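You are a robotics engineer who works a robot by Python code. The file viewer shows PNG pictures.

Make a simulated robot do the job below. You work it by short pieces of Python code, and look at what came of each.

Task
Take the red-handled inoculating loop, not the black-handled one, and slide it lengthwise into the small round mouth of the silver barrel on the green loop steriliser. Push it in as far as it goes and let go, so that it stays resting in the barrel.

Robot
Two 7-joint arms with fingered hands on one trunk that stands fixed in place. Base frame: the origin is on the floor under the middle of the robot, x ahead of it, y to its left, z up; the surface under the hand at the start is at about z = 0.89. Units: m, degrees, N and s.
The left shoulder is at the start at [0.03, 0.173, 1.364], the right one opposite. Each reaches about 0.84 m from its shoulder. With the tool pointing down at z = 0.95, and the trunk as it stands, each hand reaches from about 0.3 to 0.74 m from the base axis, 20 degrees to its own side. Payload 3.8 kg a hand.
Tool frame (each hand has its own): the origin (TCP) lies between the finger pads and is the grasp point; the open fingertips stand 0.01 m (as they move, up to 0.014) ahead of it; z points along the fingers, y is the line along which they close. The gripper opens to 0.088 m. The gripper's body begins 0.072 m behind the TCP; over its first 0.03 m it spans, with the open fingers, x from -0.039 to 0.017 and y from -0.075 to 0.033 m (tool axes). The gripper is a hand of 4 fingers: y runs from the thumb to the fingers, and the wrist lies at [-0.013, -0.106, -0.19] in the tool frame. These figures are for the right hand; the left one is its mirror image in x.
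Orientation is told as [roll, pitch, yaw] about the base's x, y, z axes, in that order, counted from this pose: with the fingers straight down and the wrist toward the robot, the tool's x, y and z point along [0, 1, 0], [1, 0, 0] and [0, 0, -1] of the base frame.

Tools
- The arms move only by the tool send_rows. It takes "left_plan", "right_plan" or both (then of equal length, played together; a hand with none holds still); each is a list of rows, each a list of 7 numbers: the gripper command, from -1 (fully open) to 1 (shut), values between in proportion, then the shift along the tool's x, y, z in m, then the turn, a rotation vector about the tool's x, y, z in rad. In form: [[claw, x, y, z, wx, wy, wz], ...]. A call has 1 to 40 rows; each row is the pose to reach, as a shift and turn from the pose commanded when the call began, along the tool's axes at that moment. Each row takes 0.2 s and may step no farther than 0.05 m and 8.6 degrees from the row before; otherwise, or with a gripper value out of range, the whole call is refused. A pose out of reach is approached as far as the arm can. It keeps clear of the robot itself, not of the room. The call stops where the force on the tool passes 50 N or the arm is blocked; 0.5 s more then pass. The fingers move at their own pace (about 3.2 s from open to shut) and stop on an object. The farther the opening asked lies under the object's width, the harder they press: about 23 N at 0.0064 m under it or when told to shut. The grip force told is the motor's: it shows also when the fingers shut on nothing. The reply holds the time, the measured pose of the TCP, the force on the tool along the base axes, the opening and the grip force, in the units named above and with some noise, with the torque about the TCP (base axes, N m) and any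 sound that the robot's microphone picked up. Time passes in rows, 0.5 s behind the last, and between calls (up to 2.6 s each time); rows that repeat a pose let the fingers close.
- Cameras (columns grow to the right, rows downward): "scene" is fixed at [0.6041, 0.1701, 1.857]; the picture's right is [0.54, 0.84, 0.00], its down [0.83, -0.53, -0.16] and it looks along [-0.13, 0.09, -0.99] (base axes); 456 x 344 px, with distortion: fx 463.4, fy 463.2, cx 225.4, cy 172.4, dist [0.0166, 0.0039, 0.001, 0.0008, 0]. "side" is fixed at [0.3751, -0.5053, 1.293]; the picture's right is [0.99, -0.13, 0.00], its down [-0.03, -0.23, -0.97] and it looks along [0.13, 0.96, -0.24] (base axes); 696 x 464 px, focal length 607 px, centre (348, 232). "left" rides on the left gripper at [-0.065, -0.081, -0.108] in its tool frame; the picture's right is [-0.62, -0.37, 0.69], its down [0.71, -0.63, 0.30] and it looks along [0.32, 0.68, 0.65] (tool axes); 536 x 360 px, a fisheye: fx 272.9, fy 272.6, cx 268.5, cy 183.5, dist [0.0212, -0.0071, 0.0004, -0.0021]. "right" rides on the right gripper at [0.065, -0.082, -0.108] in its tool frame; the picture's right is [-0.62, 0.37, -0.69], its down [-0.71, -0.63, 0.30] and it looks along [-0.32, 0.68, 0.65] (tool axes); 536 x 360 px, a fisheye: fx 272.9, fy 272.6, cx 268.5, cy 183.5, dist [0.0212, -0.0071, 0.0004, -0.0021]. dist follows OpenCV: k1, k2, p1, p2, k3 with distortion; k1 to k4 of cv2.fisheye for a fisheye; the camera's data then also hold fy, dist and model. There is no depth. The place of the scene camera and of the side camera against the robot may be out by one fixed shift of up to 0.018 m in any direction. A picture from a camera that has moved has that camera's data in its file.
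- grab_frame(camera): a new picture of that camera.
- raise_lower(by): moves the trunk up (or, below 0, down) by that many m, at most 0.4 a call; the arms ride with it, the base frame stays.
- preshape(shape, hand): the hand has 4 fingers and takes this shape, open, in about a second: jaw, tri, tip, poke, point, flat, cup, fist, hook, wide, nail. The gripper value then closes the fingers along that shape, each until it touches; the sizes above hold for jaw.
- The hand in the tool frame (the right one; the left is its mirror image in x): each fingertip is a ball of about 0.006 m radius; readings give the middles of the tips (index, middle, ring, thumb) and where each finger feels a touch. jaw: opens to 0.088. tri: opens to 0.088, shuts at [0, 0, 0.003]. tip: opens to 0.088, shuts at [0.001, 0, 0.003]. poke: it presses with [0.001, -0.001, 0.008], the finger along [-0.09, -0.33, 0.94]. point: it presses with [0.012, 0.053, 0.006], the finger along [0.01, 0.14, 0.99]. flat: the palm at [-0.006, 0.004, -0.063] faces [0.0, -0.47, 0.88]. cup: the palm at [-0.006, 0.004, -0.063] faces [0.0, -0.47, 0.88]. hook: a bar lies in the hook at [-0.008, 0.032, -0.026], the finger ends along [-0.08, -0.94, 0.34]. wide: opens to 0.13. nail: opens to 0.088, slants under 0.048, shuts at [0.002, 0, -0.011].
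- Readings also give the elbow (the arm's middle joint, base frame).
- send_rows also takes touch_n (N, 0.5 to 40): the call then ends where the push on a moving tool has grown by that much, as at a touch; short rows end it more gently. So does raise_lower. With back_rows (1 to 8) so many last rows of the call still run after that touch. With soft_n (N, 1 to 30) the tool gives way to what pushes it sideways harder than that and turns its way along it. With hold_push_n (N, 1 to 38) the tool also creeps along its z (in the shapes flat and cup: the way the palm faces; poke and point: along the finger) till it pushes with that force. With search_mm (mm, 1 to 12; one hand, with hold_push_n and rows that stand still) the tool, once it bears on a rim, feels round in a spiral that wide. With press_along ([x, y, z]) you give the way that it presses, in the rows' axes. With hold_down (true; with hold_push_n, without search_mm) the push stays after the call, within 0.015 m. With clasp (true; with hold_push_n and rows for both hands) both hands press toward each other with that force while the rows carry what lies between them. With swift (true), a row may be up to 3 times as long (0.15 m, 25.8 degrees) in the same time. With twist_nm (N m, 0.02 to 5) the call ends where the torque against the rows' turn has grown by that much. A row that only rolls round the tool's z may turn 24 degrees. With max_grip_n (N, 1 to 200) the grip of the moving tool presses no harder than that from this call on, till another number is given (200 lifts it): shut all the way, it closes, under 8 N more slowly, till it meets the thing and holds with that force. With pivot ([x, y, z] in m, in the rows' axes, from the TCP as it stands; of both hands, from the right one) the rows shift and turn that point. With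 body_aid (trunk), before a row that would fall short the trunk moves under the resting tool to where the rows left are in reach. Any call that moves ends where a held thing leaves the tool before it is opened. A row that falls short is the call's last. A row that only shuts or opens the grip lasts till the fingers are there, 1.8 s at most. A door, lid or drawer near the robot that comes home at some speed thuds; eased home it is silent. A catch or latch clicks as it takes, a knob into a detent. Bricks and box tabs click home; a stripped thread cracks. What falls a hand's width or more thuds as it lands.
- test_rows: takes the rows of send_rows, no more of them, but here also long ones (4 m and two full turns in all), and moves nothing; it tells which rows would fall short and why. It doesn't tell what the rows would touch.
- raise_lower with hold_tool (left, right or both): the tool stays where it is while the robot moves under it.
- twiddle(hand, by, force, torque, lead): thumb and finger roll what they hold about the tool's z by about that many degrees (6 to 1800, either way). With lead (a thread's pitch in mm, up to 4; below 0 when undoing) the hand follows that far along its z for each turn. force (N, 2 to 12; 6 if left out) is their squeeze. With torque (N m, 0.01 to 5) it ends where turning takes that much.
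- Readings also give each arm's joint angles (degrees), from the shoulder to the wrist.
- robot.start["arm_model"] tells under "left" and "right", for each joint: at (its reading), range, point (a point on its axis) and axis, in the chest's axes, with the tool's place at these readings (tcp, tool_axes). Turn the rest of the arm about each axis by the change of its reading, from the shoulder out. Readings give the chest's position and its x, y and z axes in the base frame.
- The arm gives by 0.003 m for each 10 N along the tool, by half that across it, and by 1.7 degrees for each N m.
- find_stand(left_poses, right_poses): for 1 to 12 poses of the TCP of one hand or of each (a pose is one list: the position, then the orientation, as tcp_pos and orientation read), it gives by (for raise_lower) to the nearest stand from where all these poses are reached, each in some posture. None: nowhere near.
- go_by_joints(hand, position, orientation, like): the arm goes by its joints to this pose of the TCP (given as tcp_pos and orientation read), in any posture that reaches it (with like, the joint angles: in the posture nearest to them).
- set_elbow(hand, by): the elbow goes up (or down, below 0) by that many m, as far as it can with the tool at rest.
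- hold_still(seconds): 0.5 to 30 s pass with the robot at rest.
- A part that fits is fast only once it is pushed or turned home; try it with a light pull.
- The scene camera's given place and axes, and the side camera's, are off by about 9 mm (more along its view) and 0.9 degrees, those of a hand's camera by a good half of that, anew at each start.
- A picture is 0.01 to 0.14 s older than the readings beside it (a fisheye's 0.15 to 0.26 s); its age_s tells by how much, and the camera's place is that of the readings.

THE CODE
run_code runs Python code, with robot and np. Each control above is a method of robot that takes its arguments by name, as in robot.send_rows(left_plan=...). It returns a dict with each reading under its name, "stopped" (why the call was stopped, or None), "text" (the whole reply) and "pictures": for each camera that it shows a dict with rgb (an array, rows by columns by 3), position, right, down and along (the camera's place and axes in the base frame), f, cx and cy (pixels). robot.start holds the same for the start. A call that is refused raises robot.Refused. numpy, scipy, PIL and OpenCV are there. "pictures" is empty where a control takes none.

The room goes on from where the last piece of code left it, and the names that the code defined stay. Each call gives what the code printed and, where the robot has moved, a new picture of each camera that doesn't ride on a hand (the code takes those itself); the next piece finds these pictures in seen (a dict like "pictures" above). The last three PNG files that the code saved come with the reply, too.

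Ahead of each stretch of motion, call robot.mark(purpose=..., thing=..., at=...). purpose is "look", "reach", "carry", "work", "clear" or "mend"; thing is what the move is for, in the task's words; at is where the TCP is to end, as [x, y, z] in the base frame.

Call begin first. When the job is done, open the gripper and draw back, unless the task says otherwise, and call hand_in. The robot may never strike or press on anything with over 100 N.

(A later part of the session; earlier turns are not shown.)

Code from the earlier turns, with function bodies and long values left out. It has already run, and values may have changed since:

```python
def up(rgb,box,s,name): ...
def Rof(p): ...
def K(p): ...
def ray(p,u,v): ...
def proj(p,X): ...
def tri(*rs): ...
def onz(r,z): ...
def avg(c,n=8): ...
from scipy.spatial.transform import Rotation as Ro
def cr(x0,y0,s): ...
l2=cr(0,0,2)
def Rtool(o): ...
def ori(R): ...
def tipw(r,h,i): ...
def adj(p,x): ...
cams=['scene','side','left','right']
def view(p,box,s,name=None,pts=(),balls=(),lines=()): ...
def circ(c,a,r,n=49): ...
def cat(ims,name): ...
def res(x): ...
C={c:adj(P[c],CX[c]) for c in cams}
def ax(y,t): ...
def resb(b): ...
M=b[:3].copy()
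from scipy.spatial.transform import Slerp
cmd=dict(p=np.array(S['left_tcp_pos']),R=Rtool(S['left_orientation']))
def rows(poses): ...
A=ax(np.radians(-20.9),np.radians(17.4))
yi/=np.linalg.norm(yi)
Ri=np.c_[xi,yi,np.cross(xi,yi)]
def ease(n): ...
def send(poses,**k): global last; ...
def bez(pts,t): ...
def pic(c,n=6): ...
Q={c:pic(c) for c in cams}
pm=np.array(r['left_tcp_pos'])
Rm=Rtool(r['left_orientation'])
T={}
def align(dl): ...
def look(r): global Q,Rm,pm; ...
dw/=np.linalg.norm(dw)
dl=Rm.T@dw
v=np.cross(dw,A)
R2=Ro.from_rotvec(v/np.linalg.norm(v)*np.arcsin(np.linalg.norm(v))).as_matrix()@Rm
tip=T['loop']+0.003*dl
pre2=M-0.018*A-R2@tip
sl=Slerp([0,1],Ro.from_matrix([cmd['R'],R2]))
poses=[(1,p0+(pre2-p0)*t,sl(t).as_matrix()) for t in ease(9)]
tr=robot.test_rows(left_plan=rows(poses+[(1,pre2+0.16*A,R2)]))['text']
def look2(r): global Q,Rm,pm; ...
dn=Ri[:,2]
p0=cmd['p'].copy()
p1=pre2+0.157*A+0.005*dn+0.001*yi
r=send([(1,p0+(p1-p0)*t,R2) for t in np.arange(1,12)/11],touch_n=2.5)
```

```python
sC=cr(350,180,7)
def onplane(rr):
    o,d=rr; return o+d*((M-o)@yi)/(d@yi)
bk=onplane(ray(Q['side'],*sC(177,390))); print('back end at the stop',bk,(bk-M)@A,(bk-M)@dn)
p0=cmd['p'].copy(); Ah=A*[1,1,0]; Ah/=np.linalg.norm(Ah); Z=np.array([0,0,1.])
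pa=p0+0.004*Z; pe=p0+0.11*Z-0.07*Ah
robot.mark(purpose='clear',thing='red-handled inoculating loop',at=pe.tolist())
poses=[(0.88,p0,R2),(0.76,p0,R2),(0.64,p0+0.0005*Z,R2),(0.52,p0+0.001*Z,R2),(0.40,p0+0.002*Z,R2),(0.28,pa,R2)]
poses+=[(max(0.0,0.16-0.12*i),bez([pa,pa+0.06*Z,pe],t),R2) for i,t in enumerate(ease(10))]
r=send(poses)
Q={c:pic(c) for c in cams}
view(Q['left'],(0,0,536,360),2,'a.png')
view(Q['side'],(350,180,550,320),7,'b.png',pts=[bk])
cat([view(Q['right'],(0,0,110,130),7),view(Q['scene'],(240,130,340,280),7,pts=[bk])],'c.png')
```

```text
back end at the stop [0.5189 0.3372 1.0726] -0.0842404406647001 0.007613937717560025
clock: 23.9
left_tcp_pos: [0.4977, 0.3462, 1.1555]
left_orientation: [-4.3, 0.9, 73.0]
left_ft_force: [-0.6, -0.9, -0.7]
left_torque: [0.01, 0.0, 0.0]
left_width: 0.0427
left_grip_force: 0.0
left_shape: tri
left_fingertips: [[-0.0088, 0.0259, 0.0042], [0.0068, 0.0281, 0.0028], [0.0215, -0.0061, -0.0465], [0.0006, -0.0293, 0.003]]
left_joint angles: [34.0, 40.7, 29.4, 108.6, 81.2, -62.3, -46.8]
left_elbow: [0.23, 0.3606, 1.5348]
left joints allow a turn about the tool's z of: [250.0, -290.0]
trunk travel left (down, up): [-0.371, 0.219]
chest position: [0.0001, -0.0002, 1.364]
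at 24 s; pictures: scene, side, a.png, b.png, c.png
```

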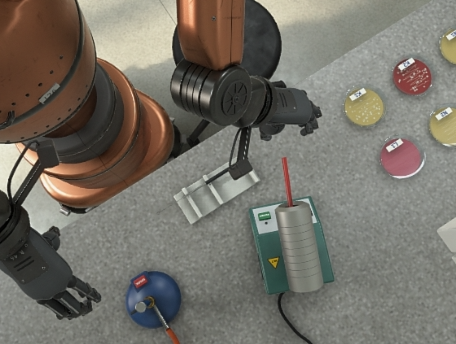

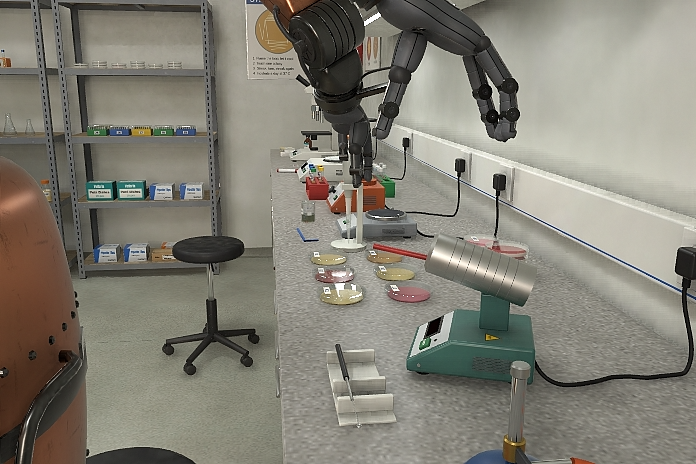

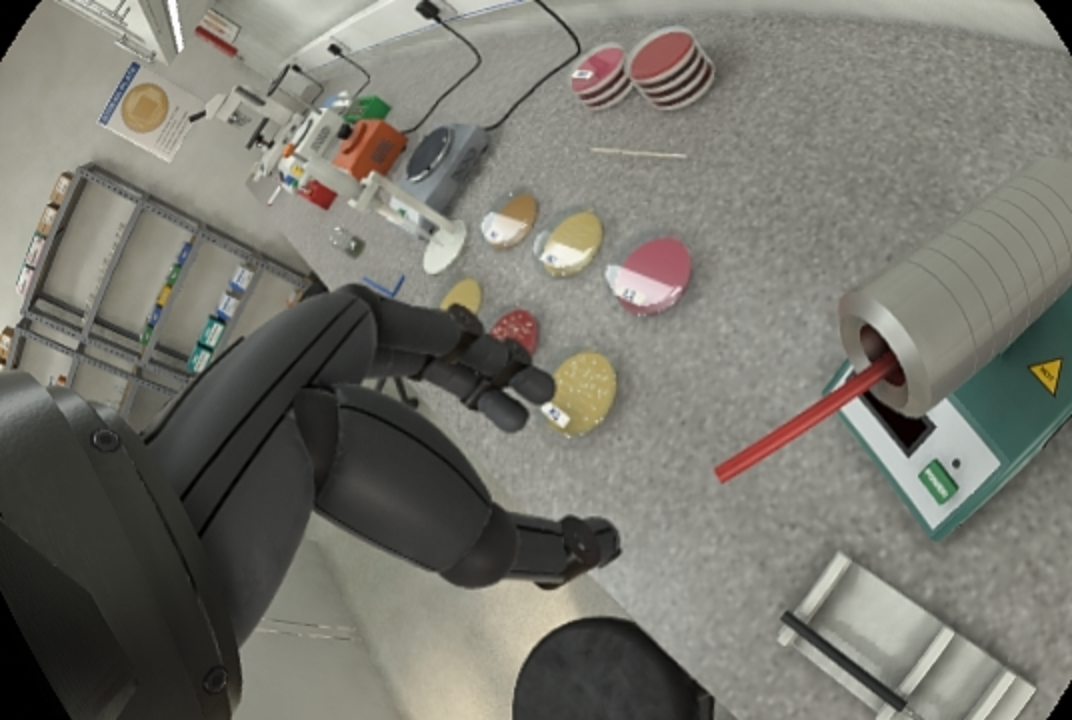

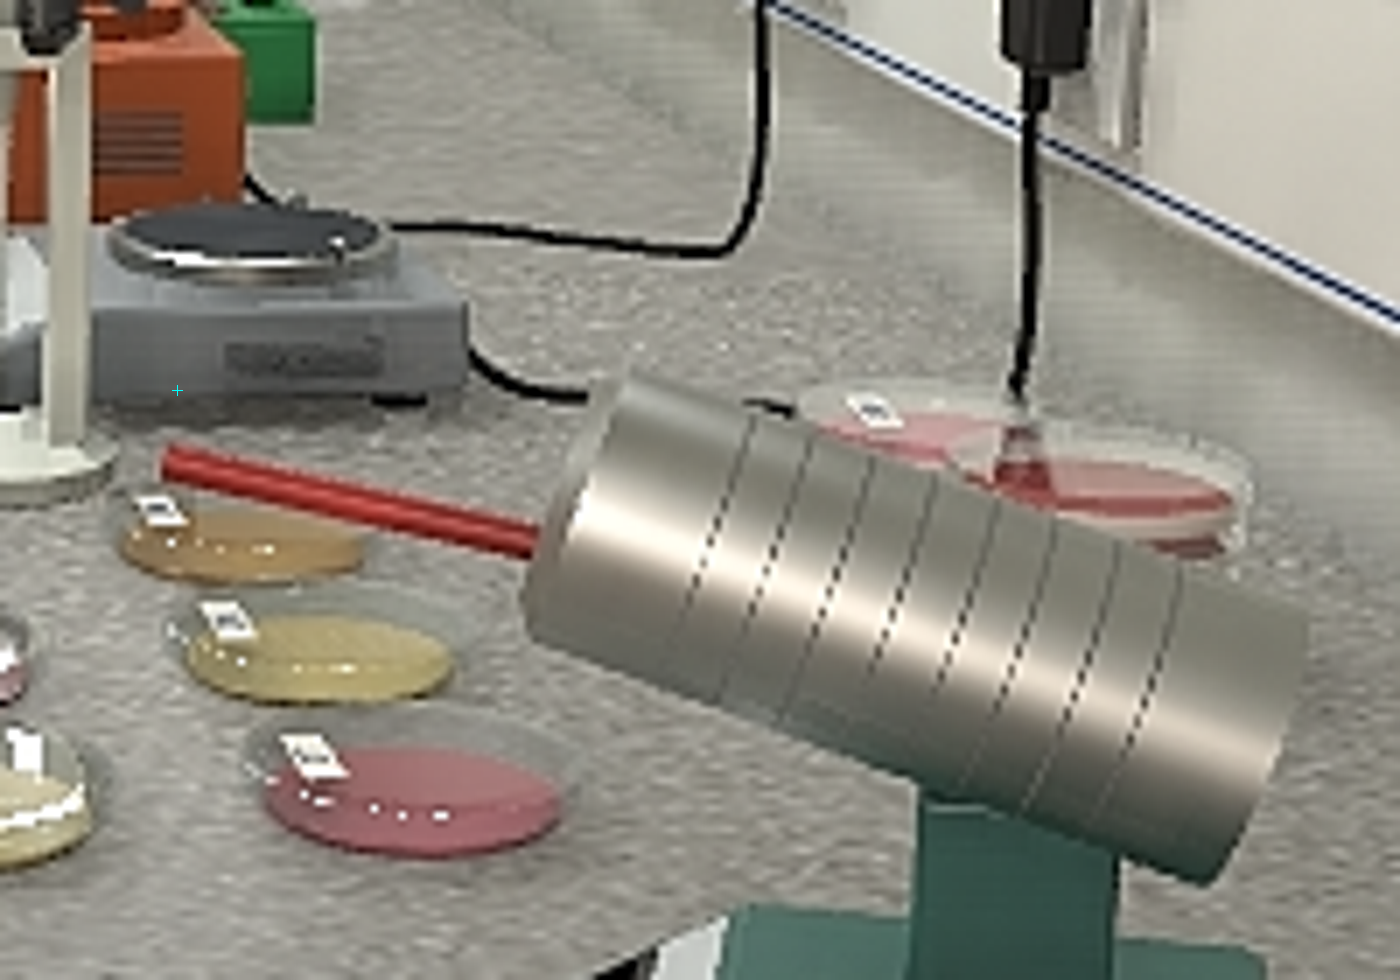

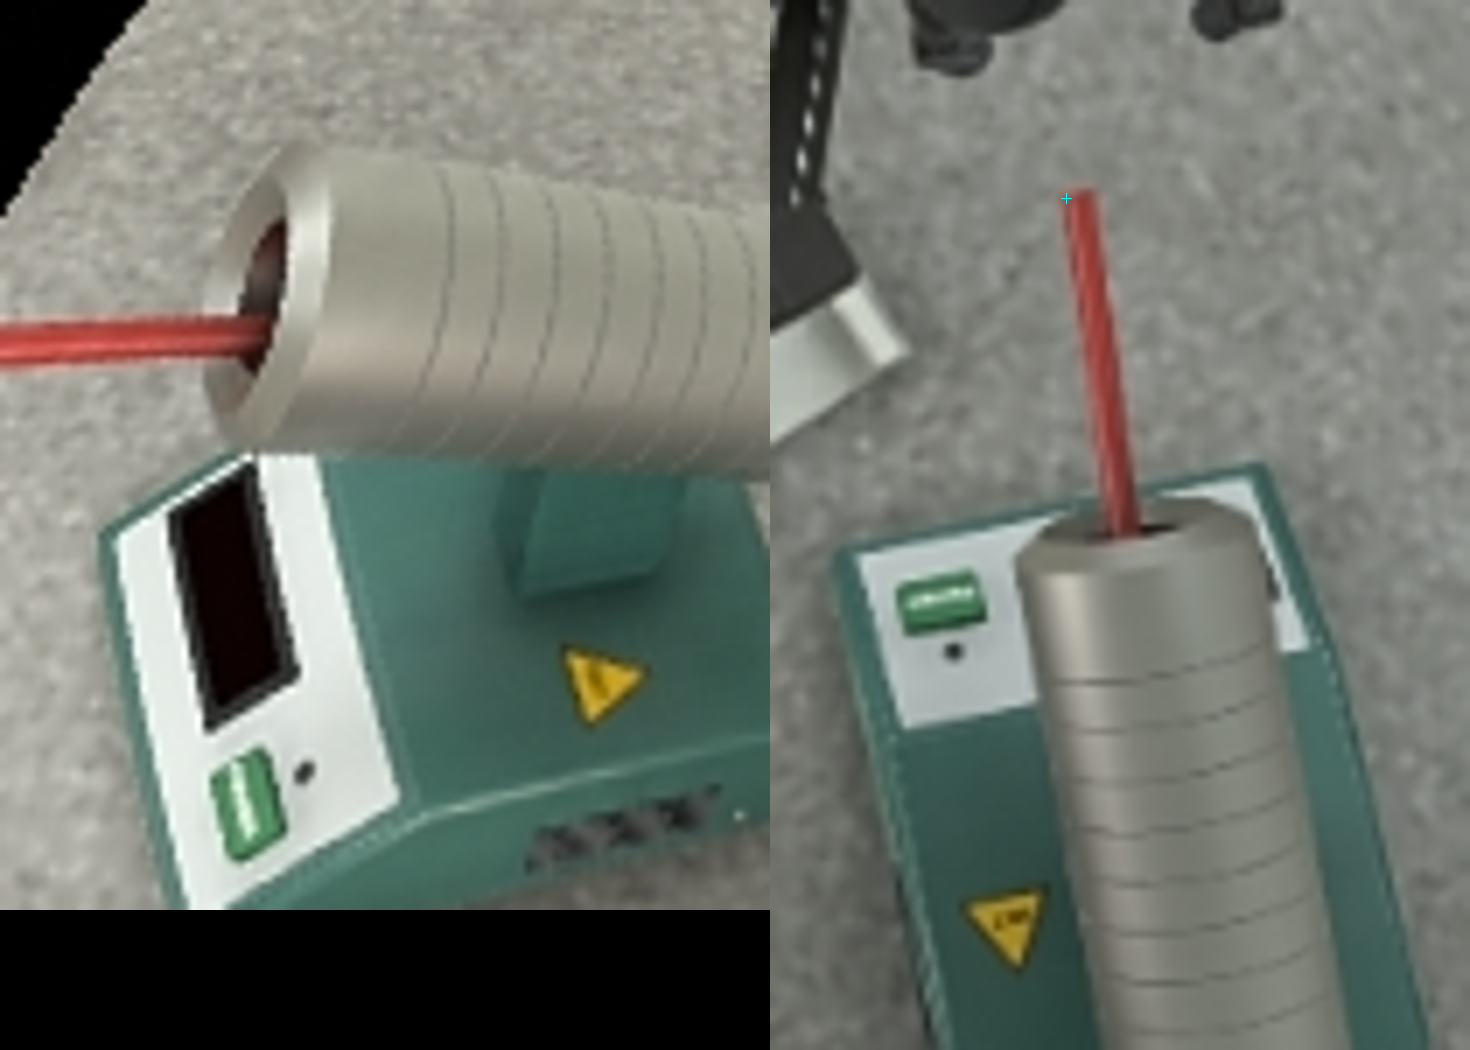

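```python
Q={c:pic(c) for c in cams}
bk2,e=tri(ray(Q['side'],*sC(165,461)),ray(Q['scene'],*cr(240,130,7)(1079-770,189)),ray(Q['left'],*l2(718,476)))
b3=onplane(ray(Q['side'],*sC(165,461))); f3=onplane(ray(Q['side'],*sC(530,541))); d3=(f3-b3)/np.linalg.norm(f3-b3)
print(bk2,e,(bk2-M)@A,(b3-M)@A,'angle to axis',np.degrees(np.arccos(d3@A)),'tip depth',(b3+0.216*d3-M)@A,'at stop',(bk-M)@A+0.216)
cat([view(C['side'],(310,220,560,440),3),view(Q['side'],(310,220,560,440),3,pts=[b3])],'a.png')
```

```text
[0.5161 0.3441 1.0559] [0.0017, 0.001, 0.0025] -0.08412446269942857 -0.08188488880416661 angle to axis 8.46160280425156 tip depth 0.13176388571530223 at stop 0.1317595593352999
at 24 s; pictures: a.png
```

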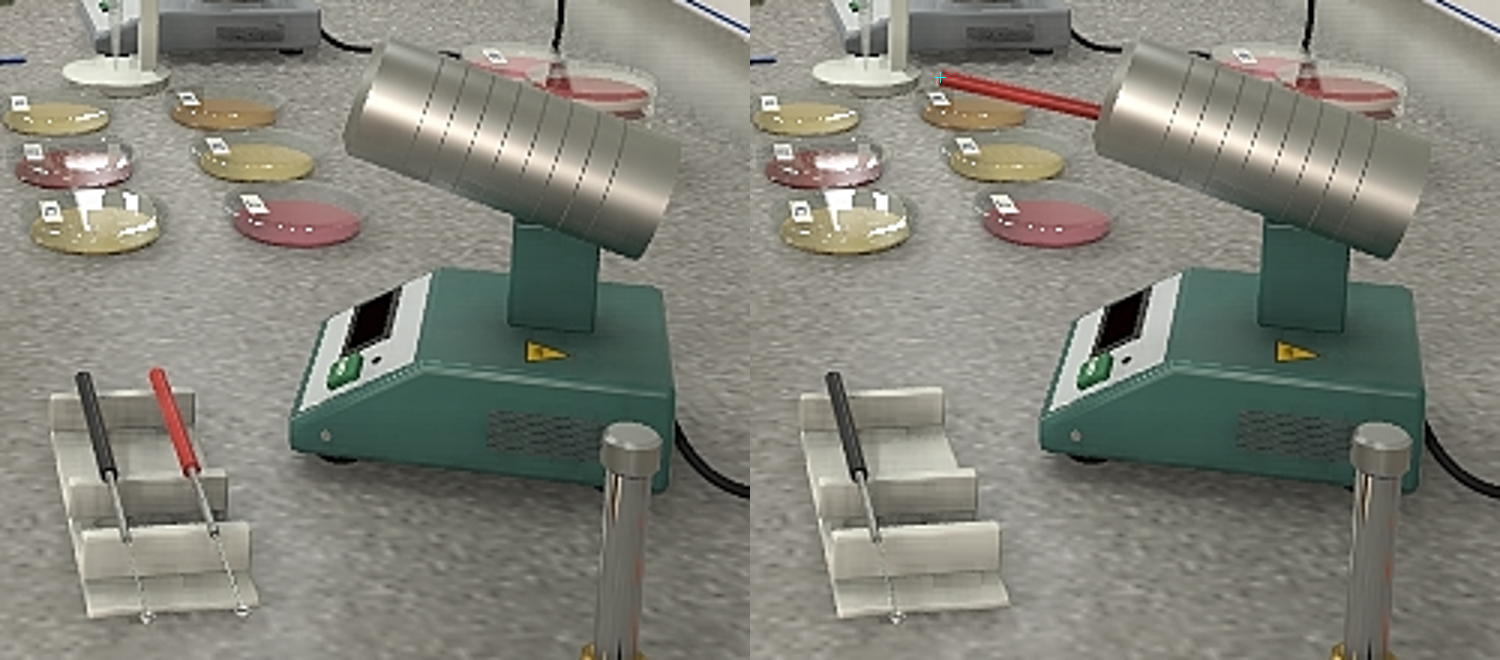

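Request:
hand_in()

```text
Handed in.
```

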